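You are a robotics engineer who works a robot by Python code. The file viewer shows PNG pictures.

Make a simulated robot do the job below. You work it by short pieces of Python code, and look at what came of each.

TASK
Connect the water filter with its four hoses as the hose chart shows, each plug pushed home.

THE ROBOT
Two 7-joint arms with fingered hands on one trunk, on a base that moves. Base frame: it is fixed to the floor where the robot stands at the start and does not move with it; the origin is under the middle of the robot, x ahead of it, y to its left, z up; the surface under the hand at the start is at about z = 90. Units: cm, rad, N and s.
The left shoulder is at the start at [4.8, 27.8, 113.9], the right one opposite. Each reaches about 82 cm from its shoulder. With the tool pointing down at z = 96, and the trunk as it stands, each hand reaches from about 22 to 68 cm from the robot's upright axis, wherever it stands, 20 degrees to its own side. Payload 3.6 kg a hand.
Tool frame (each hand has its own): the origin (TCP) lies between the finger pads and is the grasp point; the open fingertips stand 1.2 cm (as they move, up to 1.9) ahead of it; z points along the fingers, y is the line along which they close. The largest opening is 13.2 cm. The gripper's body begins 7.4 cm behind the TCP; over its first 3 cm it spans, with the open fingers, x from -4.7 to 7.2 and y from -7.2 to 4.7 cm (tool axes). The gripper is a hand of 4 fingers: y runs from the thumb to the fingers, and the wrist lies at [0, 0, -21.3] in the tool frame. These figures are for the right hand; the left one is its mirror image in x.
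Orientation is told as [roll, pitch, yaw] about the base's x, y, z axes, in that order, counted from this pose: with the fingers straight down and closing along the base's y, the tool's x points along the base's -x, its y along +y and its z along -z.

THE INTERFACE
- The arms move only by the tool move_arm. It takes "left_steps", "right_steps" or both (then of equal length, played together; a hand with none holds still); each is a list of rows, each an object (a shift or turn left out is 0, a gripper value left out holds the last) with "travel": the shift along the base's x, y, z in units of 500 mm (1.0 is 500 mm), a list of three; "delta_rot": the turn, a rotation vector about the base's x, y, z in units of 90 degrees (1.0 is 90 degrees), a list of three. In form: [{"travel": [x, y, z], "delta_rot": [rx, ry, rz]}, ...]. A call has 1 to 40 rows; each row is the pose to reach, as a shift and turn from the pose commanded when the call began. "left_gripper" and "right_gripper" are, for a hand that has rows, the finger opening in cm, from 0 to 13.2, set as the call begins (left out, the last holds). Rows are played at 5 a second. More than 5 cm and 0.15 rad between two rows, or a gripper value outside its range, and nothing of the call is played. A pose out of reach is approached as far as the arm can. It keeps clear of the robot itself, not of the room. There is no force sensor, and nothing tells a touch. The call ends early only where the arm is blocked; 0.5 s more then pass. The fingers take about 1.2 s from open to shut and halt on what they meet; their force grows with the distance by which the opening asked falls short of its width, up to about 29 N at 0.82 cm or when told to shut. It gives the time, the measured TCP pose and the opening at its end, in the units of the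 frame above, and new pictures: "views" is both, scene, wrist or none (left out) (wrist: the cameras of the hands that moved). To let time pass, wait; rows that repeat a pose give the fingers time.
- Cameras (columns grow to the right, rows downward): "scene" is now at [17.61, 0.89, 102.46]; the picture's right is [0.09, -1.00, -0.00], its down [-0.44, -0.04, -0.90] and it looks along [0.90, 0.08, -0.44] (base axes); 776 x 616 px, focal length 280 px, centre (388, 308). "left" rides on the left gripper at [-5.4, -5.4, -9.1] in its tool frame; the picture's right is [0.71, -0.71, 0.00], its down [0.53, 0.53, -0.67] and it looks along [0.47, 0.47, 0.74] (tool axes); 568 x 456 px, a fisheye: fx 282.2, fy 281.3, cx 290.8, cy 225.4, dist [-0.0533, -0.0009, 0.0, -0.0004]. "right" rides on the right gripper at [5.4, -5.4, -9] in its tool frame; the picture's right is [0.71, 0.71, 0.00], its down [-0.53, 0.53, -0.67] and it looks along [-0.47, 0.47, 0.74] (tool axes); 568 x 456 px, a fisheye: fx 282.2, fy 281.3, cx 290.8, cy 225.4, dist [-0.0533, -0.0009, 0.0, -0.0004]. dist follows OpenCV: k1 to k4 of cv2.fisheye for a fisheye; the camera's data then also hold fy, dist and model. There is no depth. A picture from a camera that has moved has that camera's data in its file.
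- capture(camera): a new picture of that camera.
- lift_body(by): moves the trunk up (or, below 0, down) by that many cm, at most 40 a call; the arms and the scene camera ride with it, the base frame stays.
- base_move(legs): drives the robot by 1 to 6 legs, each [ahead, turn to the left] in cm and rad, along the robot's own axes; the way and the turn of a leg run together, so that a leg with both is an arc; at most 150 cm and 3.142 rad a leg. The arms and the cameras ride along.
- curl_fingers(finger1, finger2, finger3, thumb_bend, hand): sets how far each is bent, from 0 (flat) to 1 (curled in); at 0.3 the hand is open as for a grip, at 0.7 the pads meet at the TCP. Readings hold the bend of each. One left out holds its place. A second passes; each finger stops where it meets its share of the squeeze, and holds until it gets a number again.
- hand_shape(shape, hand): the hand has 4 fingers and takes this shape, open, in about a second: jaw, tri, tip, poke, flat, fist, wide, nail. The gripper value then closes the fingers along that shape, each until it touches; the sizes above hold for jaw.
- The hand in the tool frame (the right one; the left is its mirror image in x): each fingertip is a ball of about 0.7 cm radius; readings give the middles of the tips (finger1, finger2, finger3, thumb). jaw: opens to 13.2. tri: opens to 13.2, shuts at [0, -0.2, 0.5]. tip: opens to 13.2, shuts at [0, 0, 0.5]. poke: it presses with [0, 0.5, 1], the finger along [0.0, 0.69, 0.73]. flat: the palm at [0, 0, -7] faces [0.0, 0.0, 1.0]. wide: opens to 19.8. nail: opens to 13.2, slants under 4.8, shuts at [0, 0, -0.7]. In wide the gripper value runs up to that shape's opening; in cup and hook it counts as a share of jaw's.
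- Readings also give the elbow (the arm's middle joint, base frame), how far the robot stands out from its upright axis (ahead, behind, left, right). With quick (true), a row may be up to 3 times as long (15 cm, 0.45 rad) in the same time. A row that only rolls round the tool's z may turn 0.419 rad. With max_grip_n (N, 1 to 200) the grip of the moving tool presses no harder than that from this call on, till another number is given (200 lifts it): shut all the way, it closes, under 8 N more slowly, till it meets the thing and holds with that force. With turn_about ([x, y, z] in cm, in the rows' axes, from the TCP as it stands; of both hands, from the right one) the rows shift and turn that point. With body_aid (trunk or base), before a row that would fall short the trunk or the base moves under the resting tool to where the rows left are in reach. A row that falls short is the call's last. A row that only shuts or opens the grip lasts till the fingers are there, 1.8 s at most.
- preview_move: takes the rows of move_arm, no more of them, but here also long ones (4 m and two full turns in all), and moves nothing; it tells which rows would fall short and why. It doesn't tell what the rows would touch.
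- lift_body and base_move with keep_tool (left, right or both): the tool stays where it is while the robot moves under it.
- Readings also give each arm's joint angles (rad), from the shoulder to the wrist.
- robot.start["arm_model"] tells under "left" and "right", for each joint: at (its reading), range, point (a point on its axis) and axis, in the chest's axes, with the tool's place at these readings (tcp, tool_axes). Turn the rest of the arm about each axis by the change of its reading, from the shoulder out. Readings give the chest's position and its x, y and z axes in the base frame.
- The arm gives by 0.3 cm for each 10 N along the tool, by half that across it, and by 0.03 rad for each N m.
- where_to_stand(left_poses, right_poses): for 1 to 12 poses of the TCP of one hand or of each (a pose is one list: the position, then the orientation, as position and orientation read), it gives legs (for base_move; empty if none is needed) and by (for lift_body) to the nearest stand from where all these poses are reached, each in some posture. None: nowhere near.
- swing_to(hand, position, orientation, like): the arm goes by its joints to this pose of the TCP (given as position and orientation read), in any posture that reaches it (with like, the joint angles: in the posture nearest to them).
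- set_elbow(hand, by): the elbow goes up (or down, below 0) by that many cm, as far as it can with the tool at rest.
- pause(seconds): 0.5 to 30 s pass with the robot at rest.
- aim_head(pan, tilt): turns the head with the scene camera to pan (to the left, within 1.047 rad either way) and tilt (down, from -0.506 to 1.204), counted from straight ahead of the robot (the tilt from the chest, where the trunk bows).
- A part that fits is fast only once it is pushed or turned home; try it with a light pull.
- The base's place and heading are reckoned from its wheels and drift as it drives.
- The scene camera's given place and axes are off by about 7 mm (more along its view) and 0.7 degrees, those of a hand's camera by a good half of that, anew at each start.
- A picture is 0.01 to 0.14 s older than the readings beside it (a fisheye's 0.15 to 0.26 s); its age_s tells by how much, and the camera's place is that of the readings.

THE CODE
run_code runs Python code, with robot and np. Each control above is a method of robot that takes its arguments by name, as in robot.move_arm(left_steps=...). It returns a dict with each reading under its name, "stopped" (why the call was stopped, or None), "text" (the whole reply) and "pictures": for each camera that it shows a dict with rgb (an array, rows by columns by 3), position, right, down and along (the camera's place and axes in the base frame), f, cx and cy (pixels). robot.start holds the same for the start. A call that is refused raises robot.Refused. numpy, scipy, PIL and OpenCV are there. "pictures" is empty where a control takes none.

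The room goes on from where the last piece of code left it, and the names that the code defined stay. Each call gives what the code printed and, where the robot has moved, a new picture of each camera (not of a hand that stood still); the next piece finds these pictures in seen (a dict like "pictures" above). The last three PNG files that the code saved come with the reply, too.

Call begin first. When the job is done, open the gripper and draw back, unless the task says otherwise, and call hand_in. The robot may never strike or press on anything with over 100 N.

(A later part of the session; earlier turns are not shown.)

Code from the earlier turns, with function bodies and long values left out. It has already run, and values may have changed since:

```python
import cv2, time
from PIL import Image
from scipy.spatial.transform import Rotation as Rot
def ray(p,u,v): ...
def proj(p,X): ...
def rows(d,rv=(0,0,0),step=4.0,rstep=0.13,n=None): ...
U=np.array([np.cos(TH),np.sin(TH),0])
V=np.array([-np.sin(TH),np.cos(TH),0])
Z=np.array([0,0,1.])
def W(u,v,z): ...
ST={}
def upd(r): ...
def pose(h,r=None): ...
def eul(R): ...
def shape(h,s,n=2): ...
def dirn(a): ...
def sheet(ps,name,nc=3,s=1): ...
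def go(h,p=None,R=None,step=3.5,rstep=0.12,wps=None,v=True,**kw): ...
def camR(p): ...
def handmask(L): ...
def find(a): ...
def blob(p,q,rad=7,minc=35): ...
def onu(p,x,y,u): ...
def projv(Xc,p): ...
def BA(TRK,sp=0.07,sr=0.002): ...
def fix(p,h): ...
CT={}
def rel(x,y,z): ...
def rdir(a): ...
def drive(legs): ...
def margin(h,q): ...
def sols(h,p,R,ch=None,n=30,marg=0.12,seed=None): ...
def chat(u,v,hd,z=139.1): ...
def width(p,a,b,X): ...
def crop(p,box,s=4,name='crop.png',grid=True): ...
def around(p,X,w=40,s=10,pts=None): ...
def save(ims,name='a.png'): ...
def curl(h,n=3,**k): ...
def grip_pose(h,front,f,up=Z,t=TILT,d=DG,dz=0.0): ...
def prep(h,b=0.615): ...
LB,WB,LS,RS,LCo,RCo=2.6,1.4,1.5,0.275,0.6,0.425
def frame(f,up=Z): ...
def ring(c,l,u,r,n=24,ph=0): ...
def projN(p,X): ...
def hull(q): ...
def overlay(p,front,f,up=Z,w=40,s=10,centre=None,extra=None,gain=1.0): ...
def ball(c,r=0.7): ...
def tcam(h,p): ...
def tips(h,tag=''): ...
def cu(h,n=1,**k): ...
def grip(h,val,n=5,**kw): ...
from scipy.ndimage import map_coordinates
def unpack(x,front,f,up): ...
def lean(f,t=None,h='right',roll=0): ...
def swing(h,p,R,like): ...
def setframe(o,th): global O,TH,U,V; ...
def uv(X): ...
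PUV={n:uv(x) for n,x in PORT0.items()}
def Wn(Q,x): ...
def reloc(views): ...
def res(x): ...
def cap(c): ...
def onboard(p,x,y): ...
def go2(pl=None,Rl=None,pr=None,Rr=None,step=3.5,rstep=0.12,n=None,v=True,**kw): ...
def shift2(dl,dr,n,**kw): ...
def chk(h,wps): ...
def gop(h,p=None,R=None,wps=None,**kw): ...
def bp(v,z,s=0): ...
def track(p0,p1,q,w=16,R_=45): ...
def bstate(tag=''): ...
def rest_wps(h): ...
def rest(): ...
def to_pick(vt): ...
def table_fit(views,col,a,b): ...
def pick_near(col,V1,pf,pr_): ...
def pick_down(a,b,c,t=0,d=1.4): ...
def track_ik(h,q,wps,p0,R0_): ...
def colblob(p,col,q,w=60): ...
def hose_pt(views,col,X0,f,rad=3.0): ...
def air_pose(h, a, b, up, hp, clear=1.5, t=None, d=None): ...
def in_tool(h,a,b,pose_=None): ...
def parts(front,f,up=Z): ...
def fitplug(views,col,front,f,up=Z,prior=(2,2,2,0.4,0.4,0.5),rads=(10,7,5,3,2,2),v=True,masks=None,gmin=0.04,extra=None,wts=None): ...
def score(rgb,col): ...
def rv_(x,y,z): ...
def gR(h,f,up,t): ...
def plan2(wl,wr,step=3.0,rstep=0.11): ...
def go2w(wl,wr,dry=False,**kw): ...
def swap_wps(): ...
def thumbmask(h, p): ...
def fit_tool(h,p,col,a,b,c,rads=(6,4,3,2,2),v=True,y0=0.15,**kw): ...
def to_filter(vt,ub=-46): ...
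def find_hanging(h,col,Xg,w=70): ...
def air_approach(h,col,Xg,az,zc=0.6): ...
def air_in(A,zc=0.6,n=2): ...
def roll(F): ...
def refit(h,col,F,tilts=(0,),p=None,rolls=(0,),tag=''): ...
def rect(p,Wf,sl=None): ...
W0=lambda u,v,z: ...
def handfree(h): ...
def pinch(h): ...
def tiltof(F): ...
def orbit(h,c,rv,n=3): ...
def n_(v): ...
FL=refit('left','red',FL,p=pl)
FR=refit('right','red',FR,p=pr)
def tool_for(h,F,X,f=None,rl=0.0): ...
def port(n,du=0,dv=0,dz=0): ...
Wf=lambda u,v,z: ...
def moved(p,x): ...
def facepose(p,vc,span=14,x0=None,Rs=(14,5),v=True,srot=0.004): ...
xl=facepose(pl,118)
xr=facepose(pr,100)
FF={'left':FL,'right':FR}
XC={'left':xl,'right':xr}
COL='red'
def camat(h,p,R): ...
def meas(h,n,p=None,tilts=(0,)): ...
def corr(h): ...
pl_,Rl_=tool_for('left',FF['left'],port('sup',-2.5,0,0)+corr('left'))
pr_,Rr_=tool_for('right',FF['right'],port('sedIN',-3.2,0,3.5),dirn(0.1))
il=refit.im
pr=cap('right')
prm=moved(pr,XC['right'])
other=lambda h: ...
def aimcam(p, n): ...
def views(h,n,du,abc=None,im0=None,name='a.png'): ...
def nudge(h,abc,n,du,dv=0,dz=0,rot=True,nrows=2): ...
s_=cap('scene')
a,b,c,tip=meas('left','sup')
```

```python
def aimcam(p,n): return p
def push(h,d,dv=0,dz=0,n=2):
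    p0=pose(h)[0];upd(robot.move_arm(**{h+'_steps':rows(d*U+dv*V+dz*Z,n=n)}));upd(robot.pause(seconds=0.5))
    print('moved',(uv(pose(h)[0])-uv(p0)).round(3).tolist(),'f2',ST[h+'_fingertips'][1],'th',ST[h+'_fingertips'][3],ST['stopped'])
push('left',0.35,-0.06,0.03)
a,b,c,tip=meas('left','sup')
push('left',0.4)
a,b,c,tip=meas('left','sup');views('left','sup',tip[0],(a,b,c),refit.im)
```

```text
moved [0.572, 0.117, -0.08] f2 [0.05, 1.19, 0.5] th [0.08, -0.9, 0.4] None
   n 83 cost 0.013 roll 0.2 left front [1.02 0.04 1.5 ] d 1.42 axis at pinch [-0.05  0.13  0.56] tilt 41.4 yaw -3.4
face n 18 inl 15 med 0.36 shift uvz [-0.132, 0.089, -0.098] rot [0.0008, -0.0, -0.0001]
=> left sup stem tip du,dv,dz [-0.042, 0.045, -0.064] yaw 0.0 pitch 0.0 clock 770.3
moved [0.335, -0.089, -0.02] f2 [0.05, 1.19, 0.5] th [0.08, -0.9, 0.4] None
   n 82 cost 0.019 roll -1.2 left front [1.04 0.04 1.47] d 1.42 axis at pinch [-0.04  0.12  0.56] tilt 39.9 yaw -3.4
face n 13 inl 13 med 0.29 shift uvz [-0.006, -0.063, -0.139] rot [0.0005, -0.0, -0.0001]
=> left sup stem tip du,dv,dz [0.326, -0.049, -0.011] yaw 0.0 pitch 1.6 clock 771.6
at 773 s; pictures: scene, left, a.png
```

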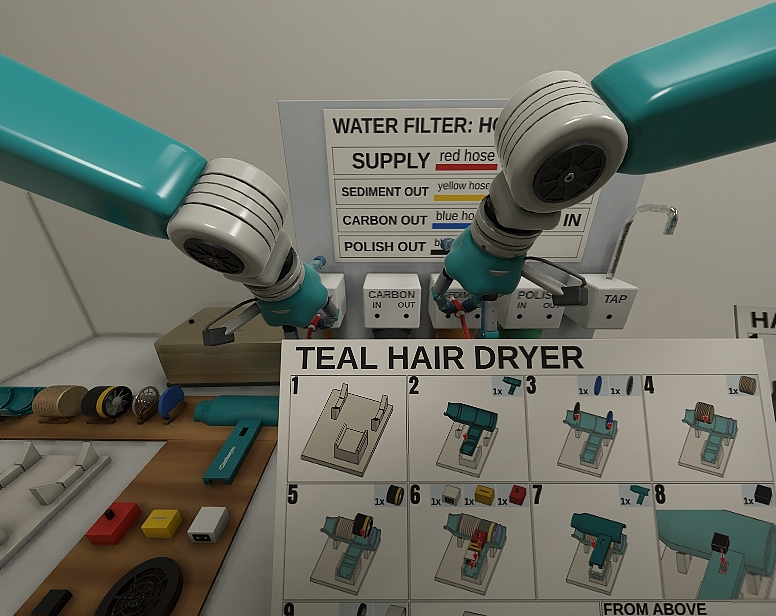

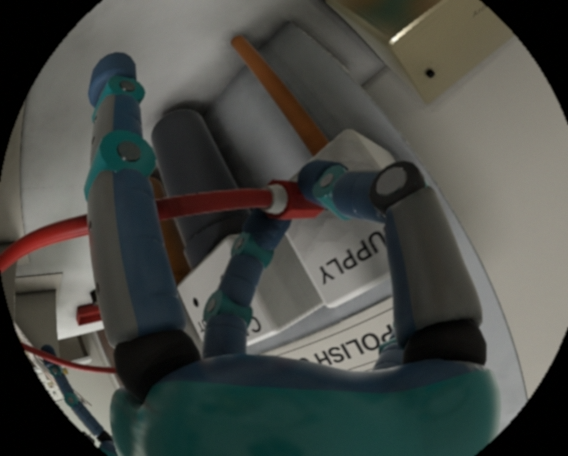

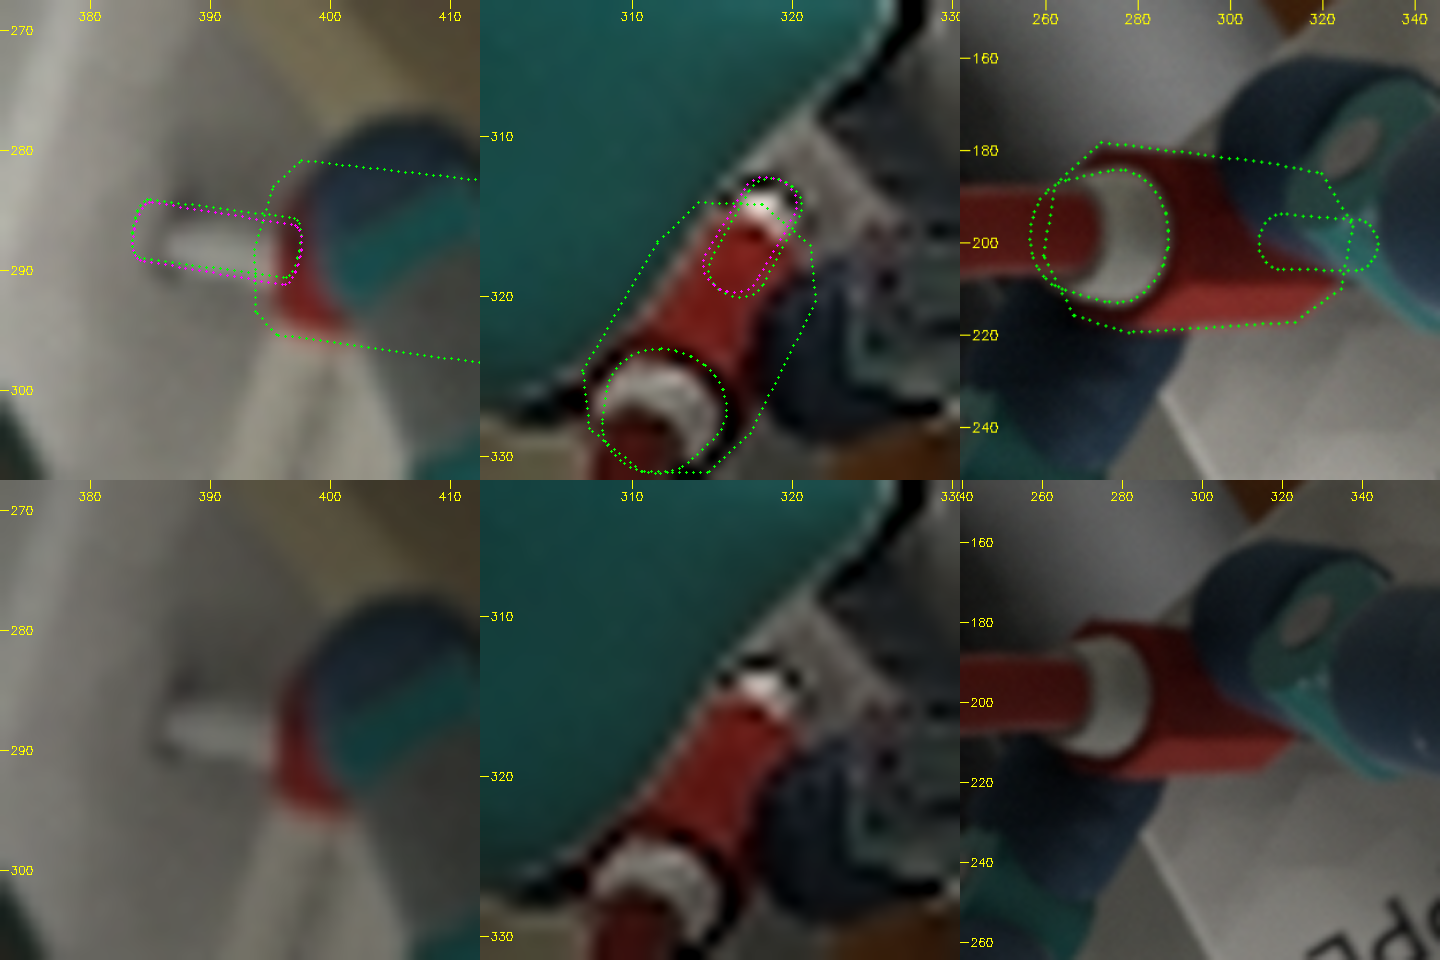

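```python
push('left',0.4,0,0.07)
a,b,c,tip=meas('left','sup')
push('left',0.4)
a,b,c,tip=meas('left','sup');views('left','sup',tip[0],(a,b,c),refit.im)
```

```text
moved [0.145, -0.057, 0.09] f2 [0.02, 1.28, 0.53] th [0.08, -0.9, 0.4] None
   n 84 cost 0.020 roll 0.3 left front [1.   0.05 1.46] d 1.38 axis at pinch [-0.04  0.13  0.56] tilt 41.0 yaw -3.3
face n 11 inl 10 med 0.20 shift uvz [-0.056, -0.026, -0.124] rot [-0.0002, 0.0, -0.0]
=> left sup stem tip du,dv,dz [0.536, -0.074, 0.006] yaw -0.1 pitch 0.4 clock 773.8
moved [0.332, -0.079, -0.04] f2 [0.02, 1.28, 0.53] th [0.08, -0.9, 0.4] None
   n 84 cost 0.019 roll -1.0 left front [1.02 0.03 1.43] d 1.37 axis at pinch [-0.04  0.12  0.56] tilt 39.4 yaw -3.7
face n 13 inl 13 med 0.20 shift uvz [-0.061, 0.134, -0.132] rot [0.0002, -0.0, 0.0]
=> left sup stem tip du,dv,dz [0.872, -0.045, 0.004] yaw 0.3 pitch 2.0 clock 775.3
at 775 s; pictures: scene, left, a.png
```

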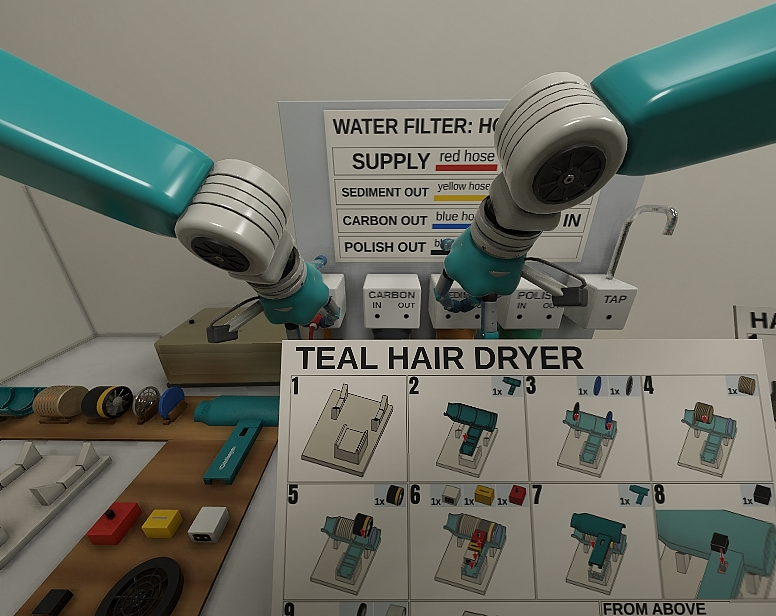

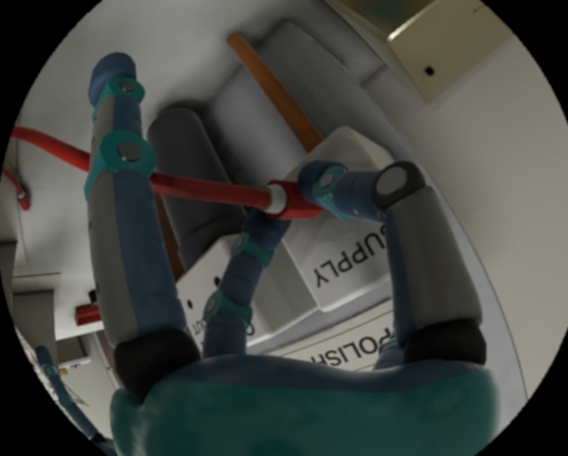

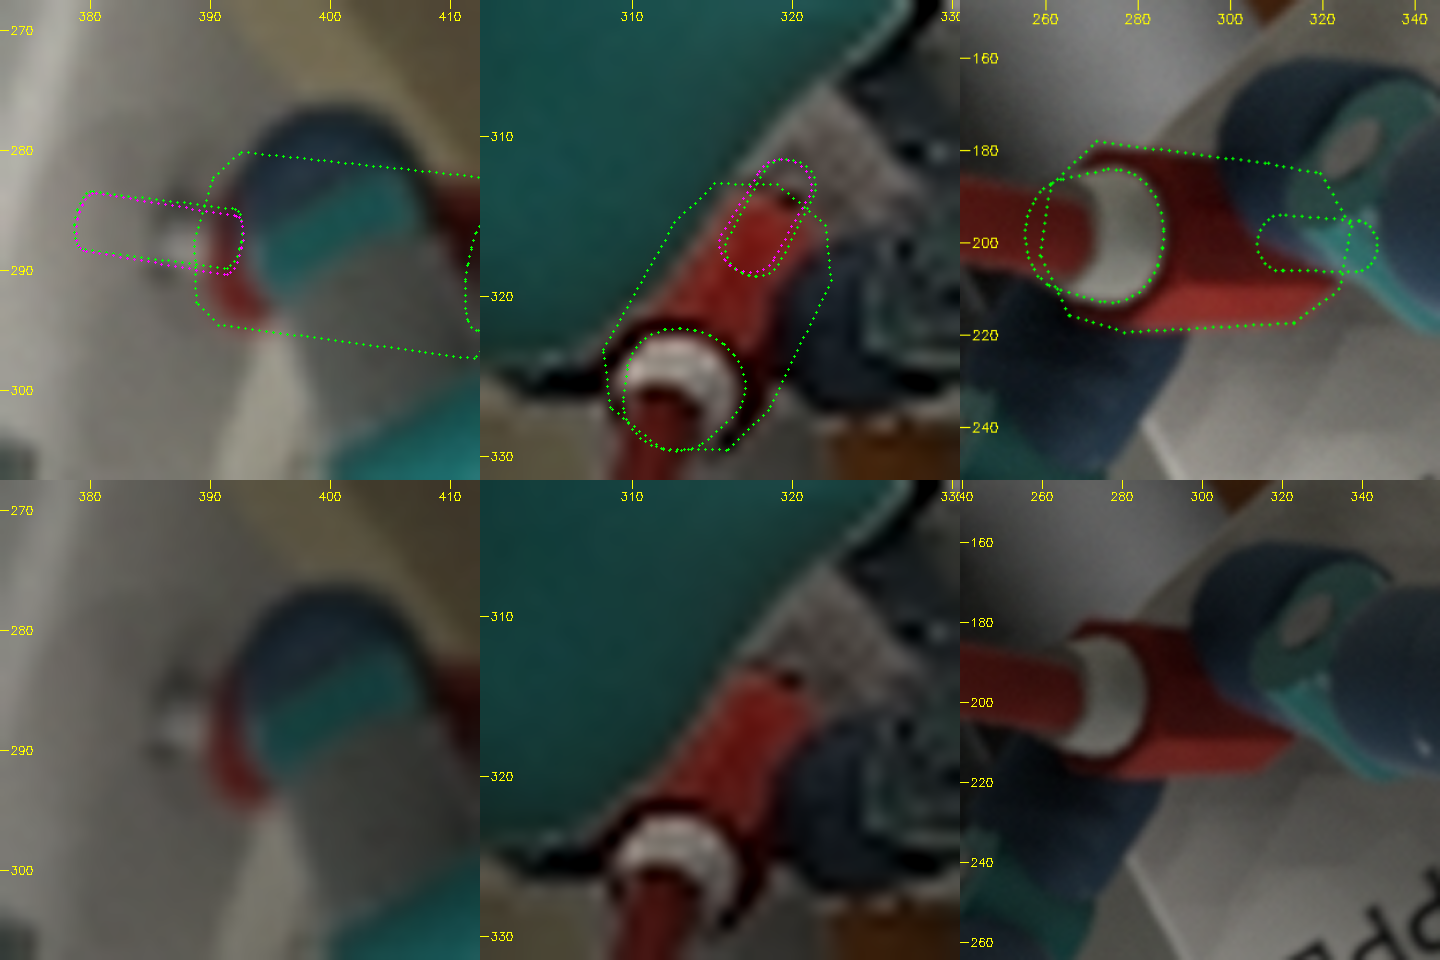

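```python
tips('right')
push('left',0.4,0,0.06)
a,b,c,tip=meas('left','sup')
push('left',0.35)
a,b,c,tip=meas('left','sup');views('left','sup',tip[0],(a,b,c),refit.im)
Image.fromarray(cap('right')['rgb']).save('b.png')
```

```text
bend [0.05, 0.73, 0.01, 0.68] f2 [0.07 0.28 0.03] th [ 0.01 -0.45  0.06] dist 0.73 f1 [ 9.71  0.04 -1.01] f3 [-9.81  0.01 -1.1 ] open 8.24
moved [0.367, 0.133, -0.01] f2 [0.02, 1.28, 0.53] th [0.08, -0.9, 0.4] None
   n 85 cost 0.018 roll 0.8 left front [0.97 0.04 1.41] d 1.33 axis at pinch [-0.04  0.13  0.55] tilt 40.4 yaw -3.7
face n 14 inl 14 med 0.27 shift uvz [-0.092, -0.011, -0.039] rot [0.0026, 0.0005, 0.0001]
=> left sup stem tip du,dv,dz [1.015, -0.027, 0.01] yaw 0.3 pitch 0.8 clock 776.6
moved [0.028, -0.085, 0.02] f2 [0.02, 1.28, 0.53] th [0.08, -0.9, 0.4] None
   n 85 cost 0.016 roll 0.4 left front [0.96 0.02 1.37] d 1.29 axis at pinch [-0.02  0.13  0.55] tilt 39.8 yaw -4.6
face n 15 inl 15 med 0.26 shift uvz [-0.032, -0.065, -0.059] rot [0.0024, 0.0004, 0.0001]
=> left sup stem tip du,dv,dz [1.133, -0.006, 0.012] yaw 1.2 pitch 1.4 clock 777.9
at 778 s; pictures: scene, left, a.png, b.png
```

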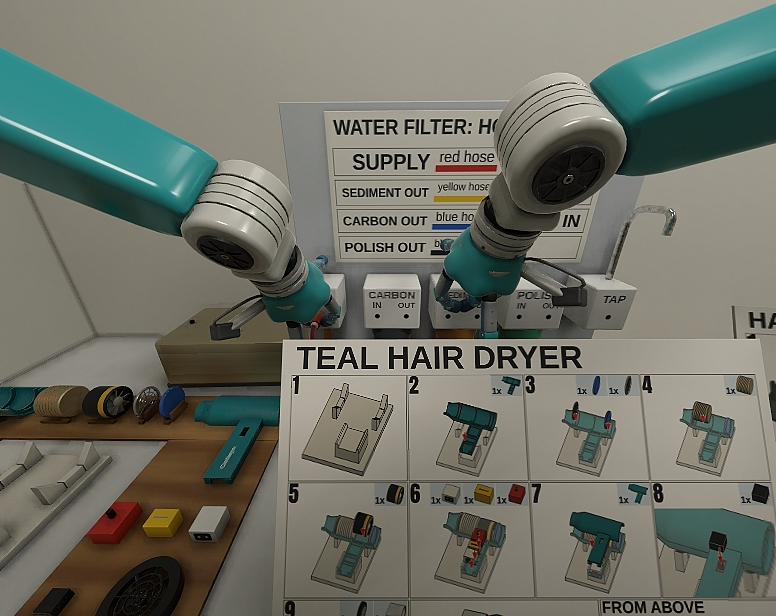

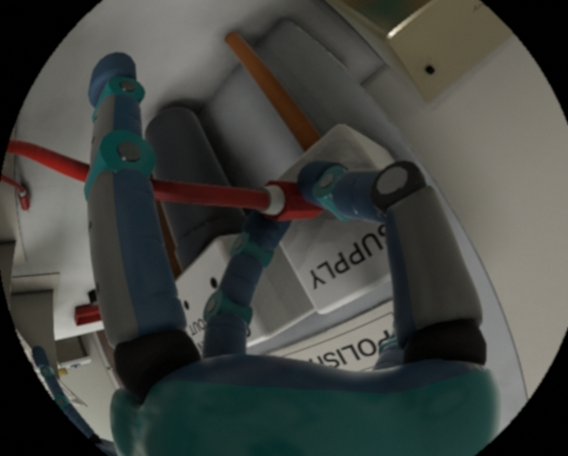

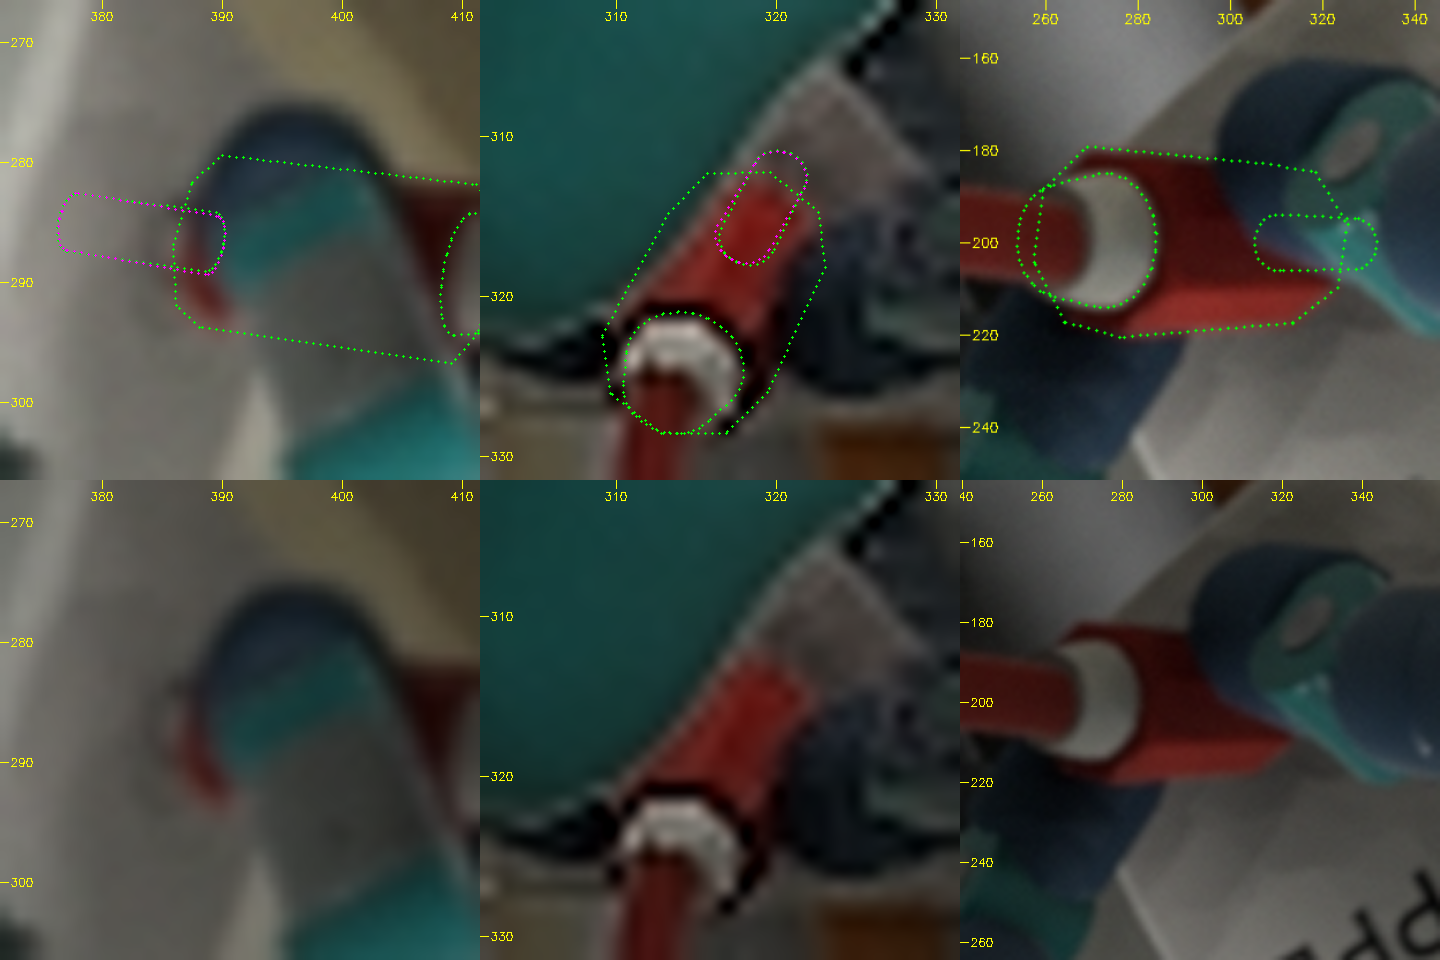

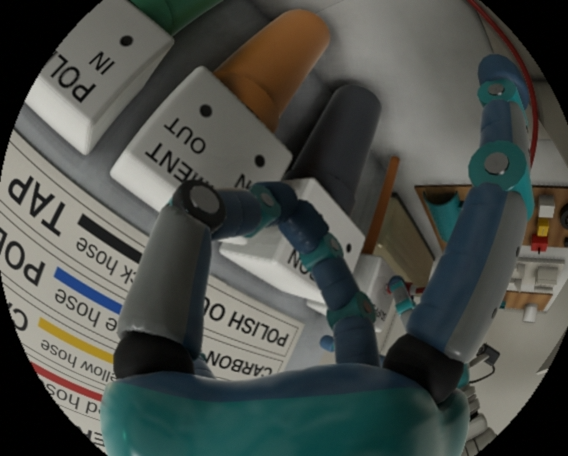

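```python
push('left',0.3)
a,b,c,tip=meas('left','sup')
push('left',0.3)
a,b,c,tip=meas('left','sup');views('left','sup',tip[0],(a,b,c),refit.im)
print(XC['right'],ST['chest position'],ST['chest axes'],ST['robot x, y, heading'])
```

```text
moved [0.202, -0.133, -0.04] f2 [0.02, 1.28, 0.53] th [0.08, -0.9, 0.4] None
   n 85 cost 0.021 roll 0.4 left front [0.93 0.04 1.35] d 1.25 axis at pinch [-0.02  0.14  0.55] tilt 40.3 yaw -4.3
face n 17 inl 16 med 0.34 shift uvz [0.016, 0.088, -0.006] rot [0.0031, 0.0007, 0.0002]
=> left sup stem tip du,dv,dz [1.206, -0.037, 0.005] yaw 0.7 pitch 0.7 clock 779.1
moved [0.285, 0.221, 0.06] f2 [0.02, 1.28, 0.53] th [0.08, -0.9, 0.4] None
   n 86 cost 0.020 roll 0.5 left front [0.91 0.05 1.36] d 1.25 axis at pinch [-0.03  0.14  0.54] tilt 41.1 yaw -3.8
face n 21 inl 21 med 0.35 shift uvz [-0.021, 0.027, -0.083] rot [0.0028, 0.0007, 0.0003]
=> left sup stem tip du,dv,dz [1.605, -0.043, -0.002] yaw 0.2 pitch -0.1 clock 780.2
[-0.02  0.15 -0.02 -0.    0.   -0.  ] [41.57, 83.91, 138.64] [[0.9518, -0.3068, 0.0009], [0.3068, 0.9518, -0.0001], [-0.0009, 0.0004, 1.0]] [41.4, 84.03, -0.309]
at 780 s; pictures: scene, left, a.png
```

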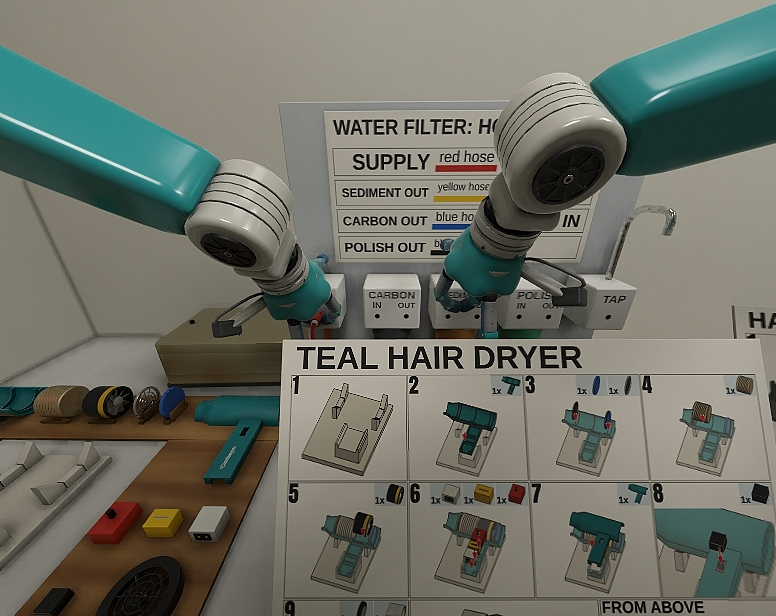

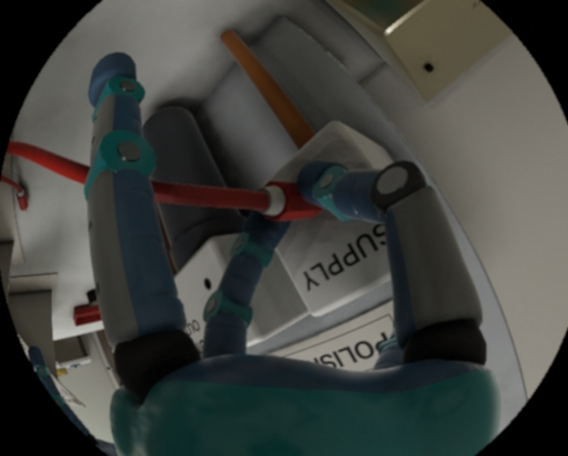

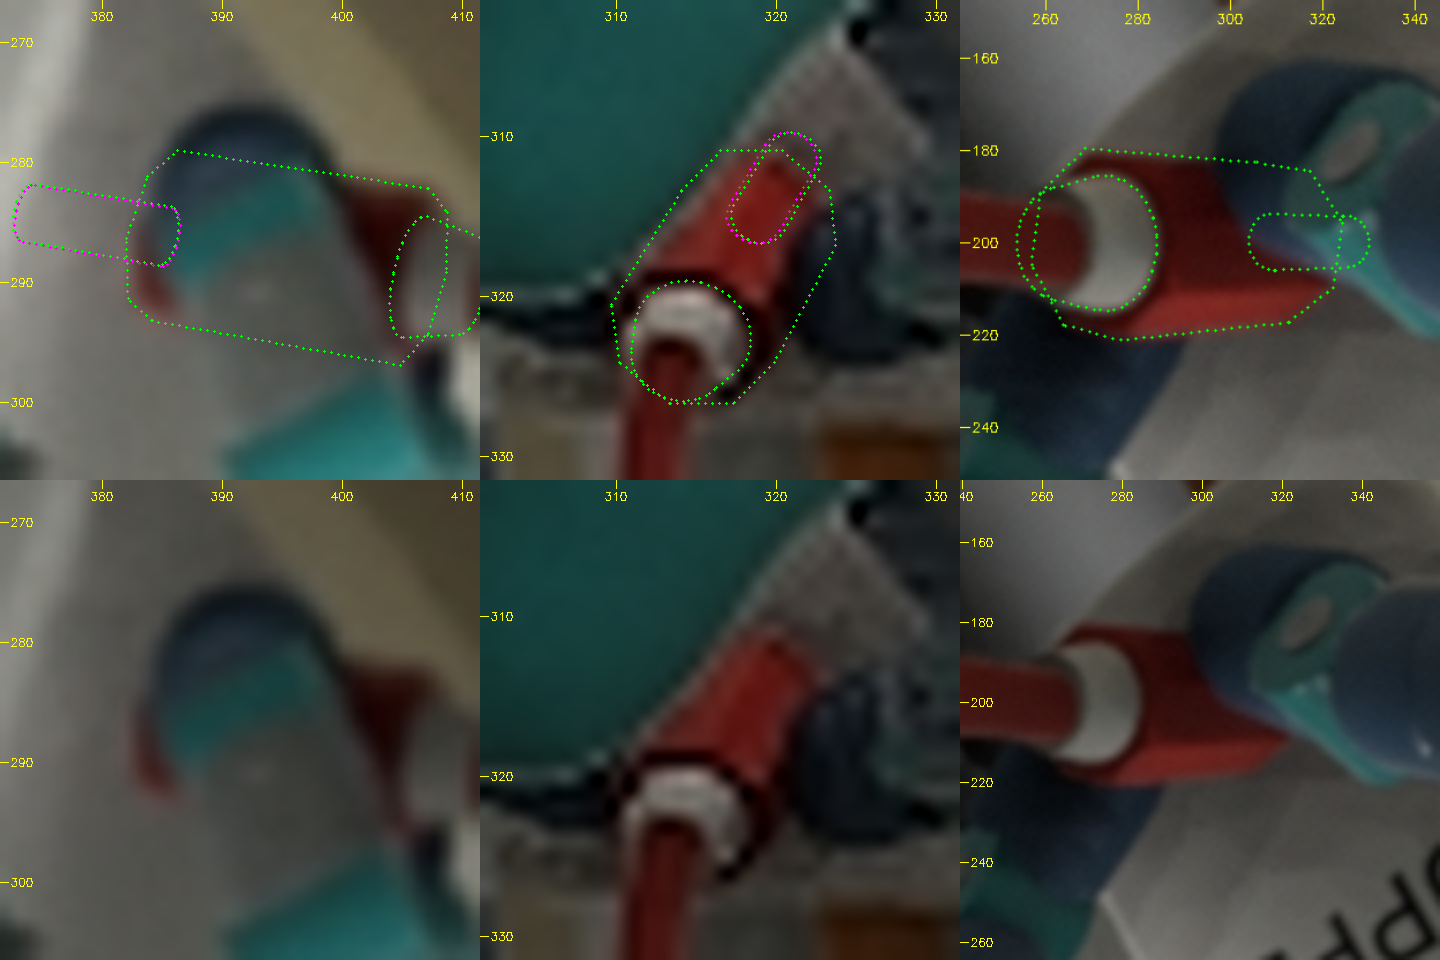

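```python
push('left',0.2)
a,b,c,tip=meas('left','sup')
push('left',-0.95,n=3)
a,b,c,tip=meas('left','sup')
push('left',-0.35)
a,b,c,tip=meas('left','sup');views('left','sup',tip[0],(a,b,c),refit.im)
```

```text
moved [0.038, -0.019, 0.0] f2 [0.03, 1.18, 0.46] th [0.08, -0.9, 0.4] None
   n 86 cost 0.017 roll 0.5 left front [0.89 0.05 1.35] d 1.22 axis at pinch [-0.03  0.13  0.54] tilt 41.2 yaw -3.7
face n 20 inl 20 med 0.34 shift uvz [-0.074, 0.035, -0.083] rot [0.001, 0.0001, 0.0003]
=> left sup stem tip du,dv,dz [1.588, -0.034, -0.01] yaw 0.3 pitch -0.3 clock 781.3
moved [-0.054, 0.003, 0.11] f2 [0.01, 1.25, 0.5] th [0.08, -0.9, 0.4] None
   n 86 cost 0.019 roll -0.3 left front [0.97 0.04 1.44] d 1.34 axis at pinch [-0.03  0.12  0.55] tilt 41.6 yaw -3.6
face n 22 inl 22 med 0.40 shift uvz [-0.059, 0.033, -0.036] rot [0.0015, 0.0003, 0.0004]
=> left sup stem tip du,dv,dz [1.602, -0.036, 0.002] yaw 0.2 pitch -0.1 clock 782.7
moved [-0.047, 0.016, 0.04] f2 [0.01, 1.25, 0.5] th [0.08, -0.9, 0.4] None
   n 84 cost 0.019 roll 1.3 left front [0.98 0.03 1.49] d 1.39 axis at pinch [-0.05  0.12  0.57] tilt 42.1 yaw -3.7
face n 21 inl 21 med 0.34 shift uvz [-0.06, 0.034, -0.035] rot [0.0018, 0.0003, 0.0003]
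=> left sup stem tip du,dv,dz [1.601, -0.019, -0.007] yaw 0.3 pitch -0.5 clock 783.7
at 784 s; pictures: scene, a.png
```

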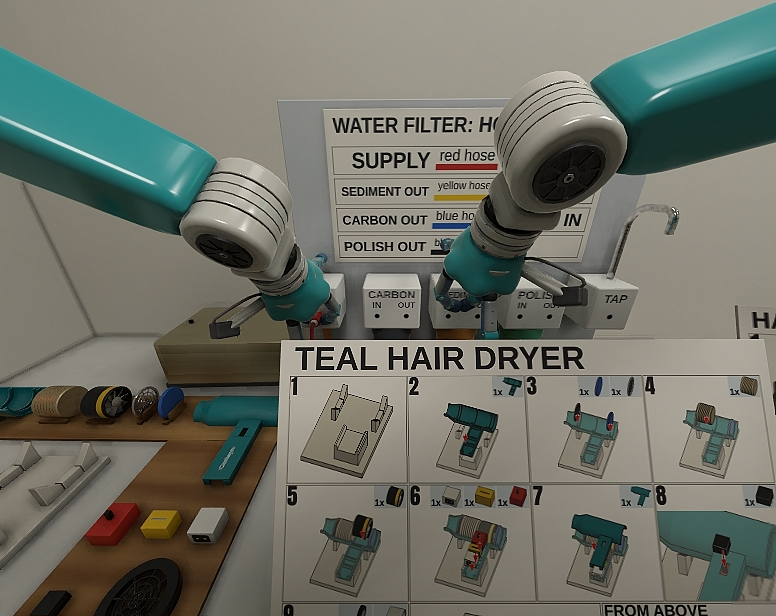

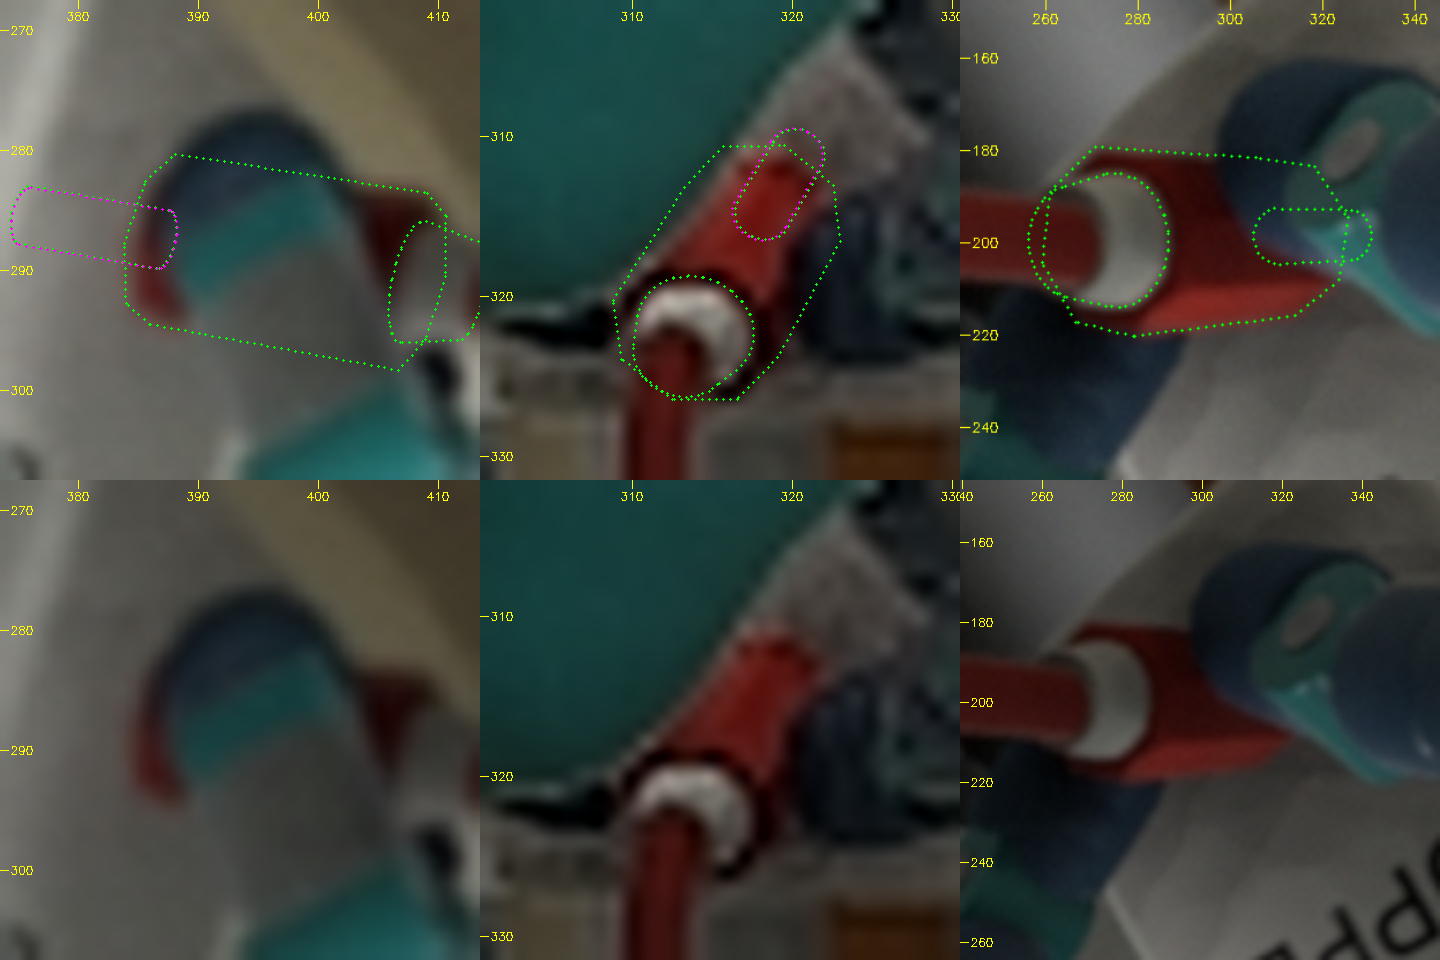

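```python
push('left',0.4)
cu('left',1,finger2=0.58,thumb_bend=0.58)
p,R=pose('left');pr_,Rr_=pose('right')
go2w([(p-1.0*U+2*Z+0.3*V,R),(p-3*U+8*Z+1*V,R),(p-6*U+20*Z+2*V,R)],[(pr_+2*Z,Rr_),(pr_-1*U+8*Z,Rr_),(pr_-4*U+16*Z-3*V,Rr_)])
upd(robot.move_arm(right_steps=rows([0,0,0],n=3),right_gripper=4))
```

```text
moved [0.054, -0.003, 0.01] f2 [0.01, 1.25, 0.5] th [0.08, -0.9, 0.4] None
{'finger2': 0.58, 'thumb_bend': 0.58} bend [0.06, 0.58, 0.0, 0.57] f2 [0.   2.68 0.55] th [ 0.05 -2.87  0.45] dist 5.55 f1 [-9.56  0.05 -0.93] f3 [10.05  0.01 -1.35] open 8.62
left uvz [ 26.66 124.18 130.35] rpy [-0.01  0.72  3.08] q [ 1.84  0.96 -1.59  2.03  1.13 -1.2  -0.03] elb [  3.62 151.74 152.73] stop None
right uvz [ 25.19  98.02 129.98] rpy [ 0.   -0.61  0.16] q [ 1.69  0.94 -1.37  2.    1.23 -1.31 -0.22] elb [  5.37  67.88 149.51] stop None
at 790 s; pictures: scene, right, left
```

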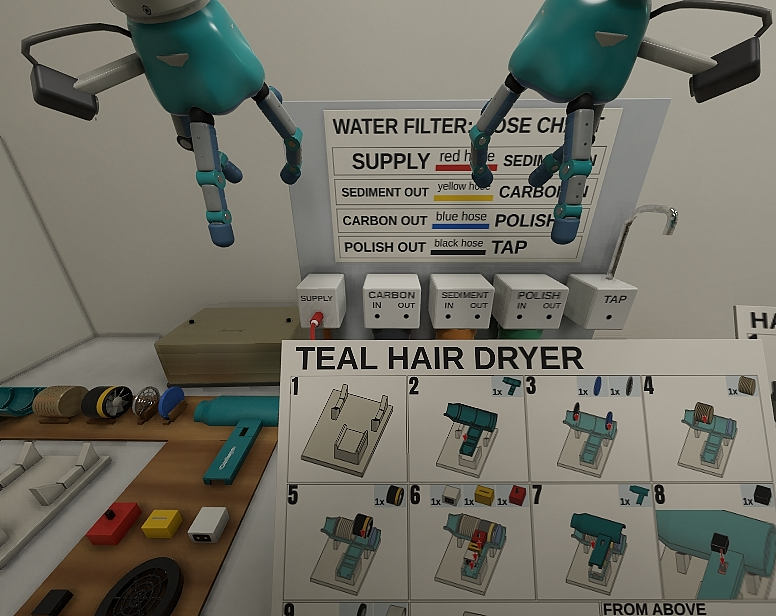

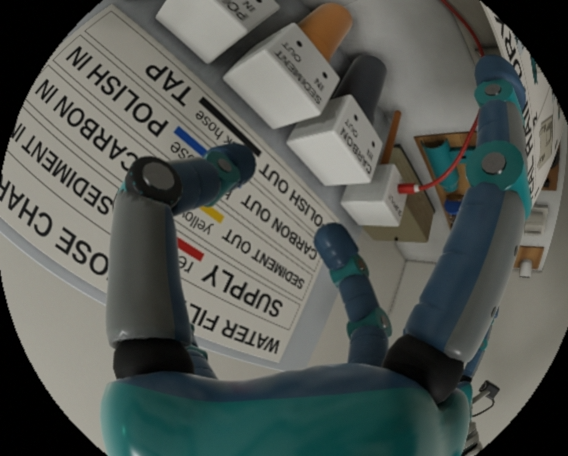

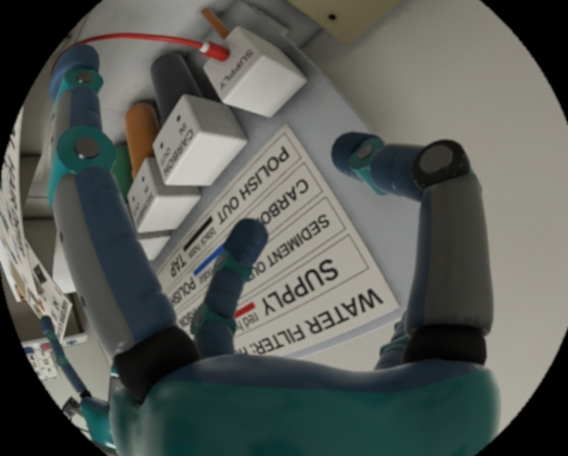

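```python
tips('left')
go2w([(W(22,124,128),lean(U,0.0,'left'))],[(W(22,90,128),lean(U,0.0,'right'))])
upd(robot.pause(seconds=0.6))
pl,pr=cap('left'),cap('right')
```

```text
bend [0.0, 0.57, 0.0, 0.57] f2 [0.07 2.79 0.43] th [ 0.05 -2.87  0.45] dist 5.66 f1 [-9.78  0.   -1.07] f3 [10.05  0.01 -1.35] open 8.84
left uvz [ 22.07 123.57 128.22] rpy [-0.   -0.    3.14] q [ 1.8   0.81 -1.51  1.57  1.92 -1.48 -0.49] elb [  5.94 147.81 151.45] stop None
right uvz [ 22.11  89.98 128.05] rpy [0.   0.01 0.  ] q [ 1.64  0.99 -1.33  1.67  1.82 -1.59 -0.53] elb [  4.65  66.52 148.1 ] stop None
at 792 s; pictures: scene, right, left
```

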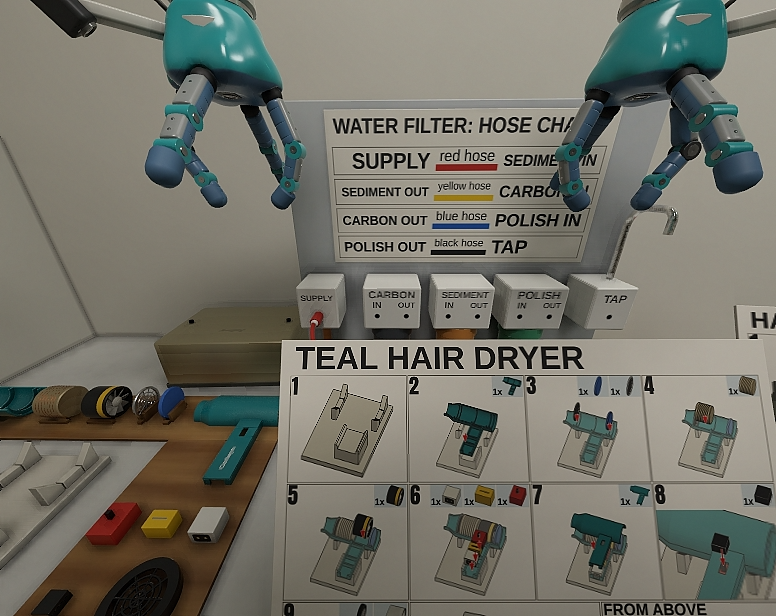

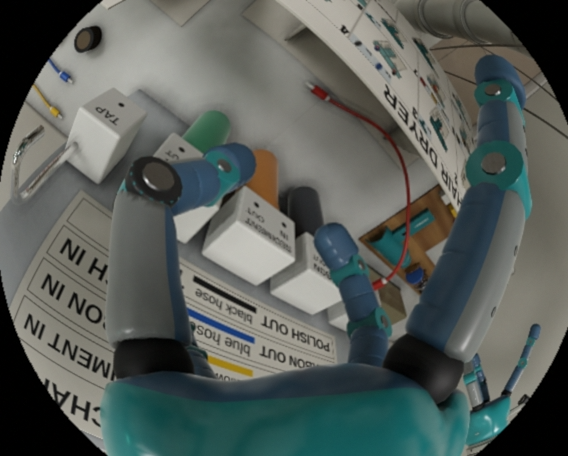

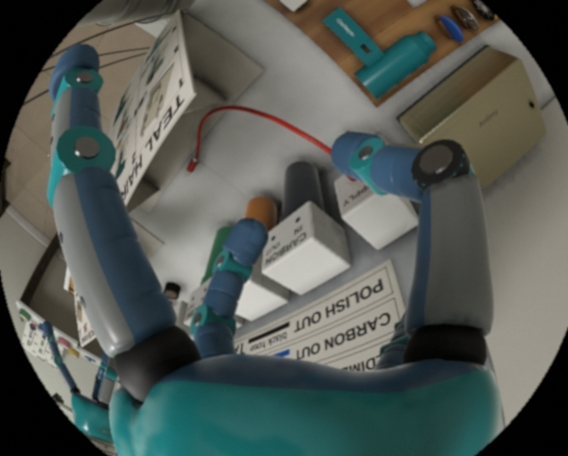

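```python
XC['left']=facepose(pl,112,span=16);XC['right']=facepose(pr,92,span=22)
plm=moved(pl,XC['left']) if XC['left'] is not None else pl
prm=moved(pr,XC['right']) if XC['right'] is not None else pr
def trace(views,col,X0,d0,L=40,st=1.0,zmin=90.25,bend=0.45):
    SC=[cv2.GaussianBlur(np.clip(score(p['rgb'],col),0,None),(0,0),1.0) for p in views]
    beams=[(0,[np.array(X0)],n_(d0))]
    ang=[(0,0)]+[(r,a) for r in(0.06,0.13,0.22) for a in np.arange(0,6.28,6.283/10)]
    for k in range(int(L/st)):
        nb=[]
        for s,P,d in beams:
            f,l,u=frame(d);D=np.array([n_(f+r*np.cos(a)*l+r*np.sin(a)*u) for r,a in ang]);X=P[-1]+st*D;sc=np.zeros(len(D))
            for p,S in zip(views,SC):
                q=projN(p,X);sc+=np.sqrt(np.clip(map_coordinates(S,[q[:,1],q[:,0]],order=1),0,0.5))
            sc-=bend*np.array([r*r for r,a in ang])*6+5*np.clip(zmin-X[:,2],0,None)
            nb+=[(s+sc[i],P+[X[i]],D[i]) for i in np.argsort(-sc)[:10]]
        nb.sort(key=lambda b:-b[0]);beams=[];seen_=set()
        for b in nb:
            key=tuple(np.round(b[1][-1]/0.12).astype(int))+tuple(np.round(b[2]/0.12).astype(int))
            if key in seen_: continue
            seen_.add(key);beams.append(b)
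            if len(beams)>=150: break
    return np.array(beams[0][1])
P=trace([plm,prm],'red',port('sup',-3.1),-U,L=40)
for i,x in enumerate(P):
    if i%2==0: print(i,uv(x))
ims=[]
for p,box in((plm,(130,40,400,240)),(prm,(270,40,470,310))):
    im=crop(np.clip(p['rgb']*1.4,0,255).astype(np.uint8),box,3,None)
    for q in projN(p,P): cv2.circle(im,tuple(((q-box[:2]+.5)*3).astype(int)),2,(0,255,0),-1)
    ims.append(cv2.copyMakeBorder(im,0,810-im.shape[0],0,0,0))
save(ims)
```

```text
face n 99 inl 99 med 0.14 shift uvz [0.049, -0.056, -0.09] rot [-0.0007, -0.0001, 0.0019]
face n 198 inl 197 med 0.08 shift uvz [-0.028, 0.114, -0.05] rot [-0.0009, 0.0002, 0.0024]
0 [ 30.9  121.92 109.99]
2 [ 28.96 121.55 109.68]
4 [ 27.11 121.01 109.19]
6 [ 25.62 120.24 108.11]
8 [ 24.32 119.41 106.84]
10 [ 23.18 118.55 105.44]
12 [ 22.08 117.71 104.  ]
14 [ 20.99 116.81 102.58]
16 [ 19.96 115.7  101.27]
18 [ 18.96 114.42 100.11]
20 [ 18.13 112.99  98.98]
22 [ 17.63 111.39  97.89]
24 [ 17.41 109.71  96.84]
26 [ 17.46 108.06  95.71]
28 [ 17.74 106.46  94.55]
30 [ 18.35 104.84  93.55]
32 [ 19.17 103.23  92.69]
34 [ 19.98 101.6   91.85]
36 [20.68 99.86 91.16]
38 [21.16 98.   90.64]
40 [21.45 96.06 90.27]
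at 792 s; pictures: a.png
```

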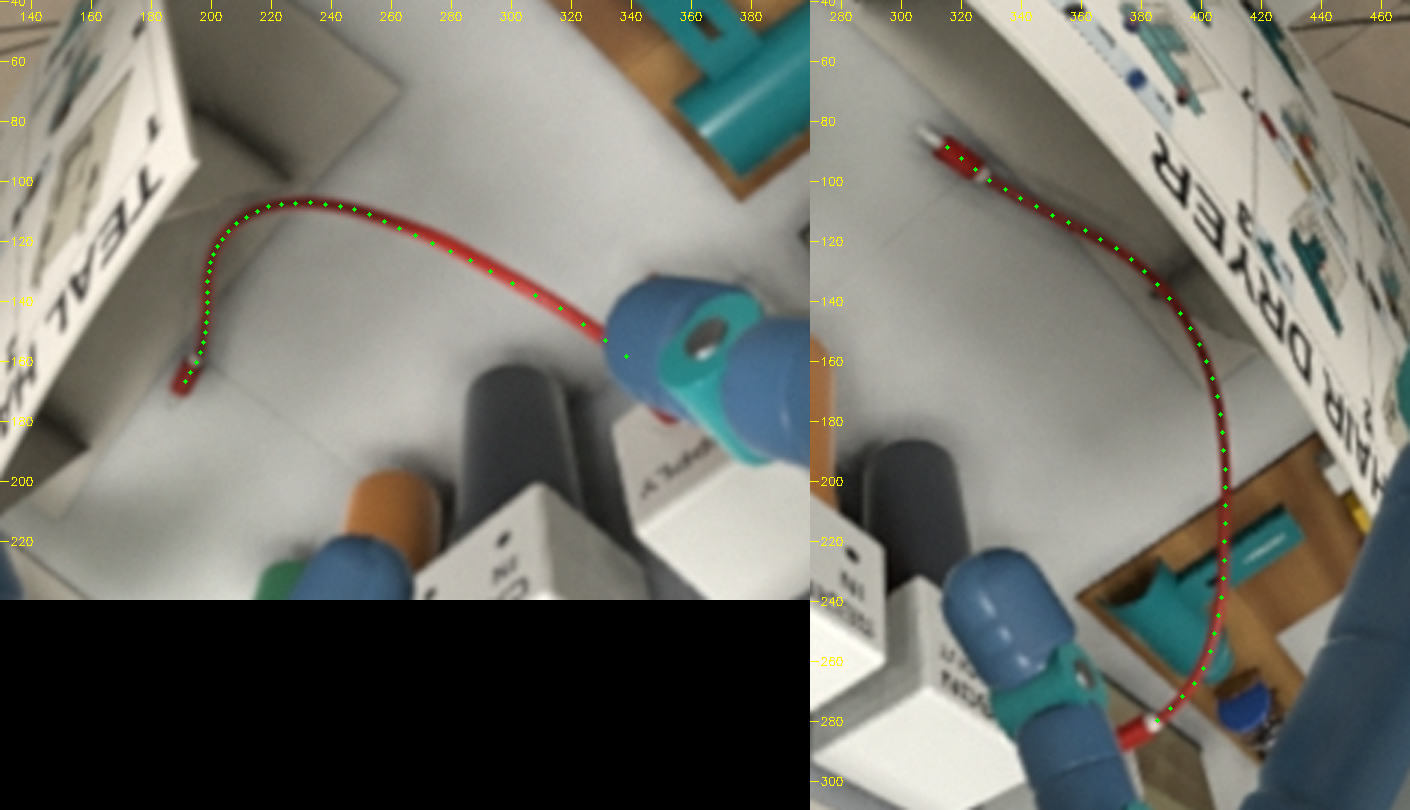

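```python
shape('left','jaw',1);grip('left',5,4,max_grip_n=8)
Rc=lean(dirn(-0.22),0.1,'left');Xc=W(25.5,120.15,105.4)
gop('left',wps=[(Xc+14*Z,Rc),(Xc+6*Z,Rc)])
upd(robot.pause(seconds=0.5));p1=cap('left');p2=cap('right')
P=trace([p1,moved(p2,XC['right'])],'red',port('sup',-3.1),-U,L=14)
for i in(2,4,6,8,10): print(i,uv(P[i]))
tips('left')
```

```text
grip 5.0 bend [0.56, 0.55, 0.56, 0.54] f2 [0.03 3.1  0.55] th [-0.03 -3.17  0.42] dist 6.27 f1 [-3.17  0.08  0.48] f3 [ 3.11 -0.01  0.5 ] open 5.04
left uvz [ 25.55 120.28 111.46] rpy [-0.    0.1   2.93] q [ 1.57  0.59 -1.64  1.45  1.62 -1.17 -0.63] elb [  9.08 143.93 142.47] stop None
2 [ 28.91 121.83 110.14]
4 [ 26.93 121.72 110.43]
6 [ 24.98 121.82 110.83]
8 [ 23.09 122.01 111.45]
10 [ 21.24 122.01 112.22]
 bend [0.55, 0.55, 0.55, 0.54] f2 [0.06 3.22 0.54] th [-0.03 -3.17  0.42] dist 6.39 f1 [-3.17  0.08  0.48] f3 [ 3.11 -0.01  0.5 ] open 5.05
at 798 s; pictures: scene, left
```

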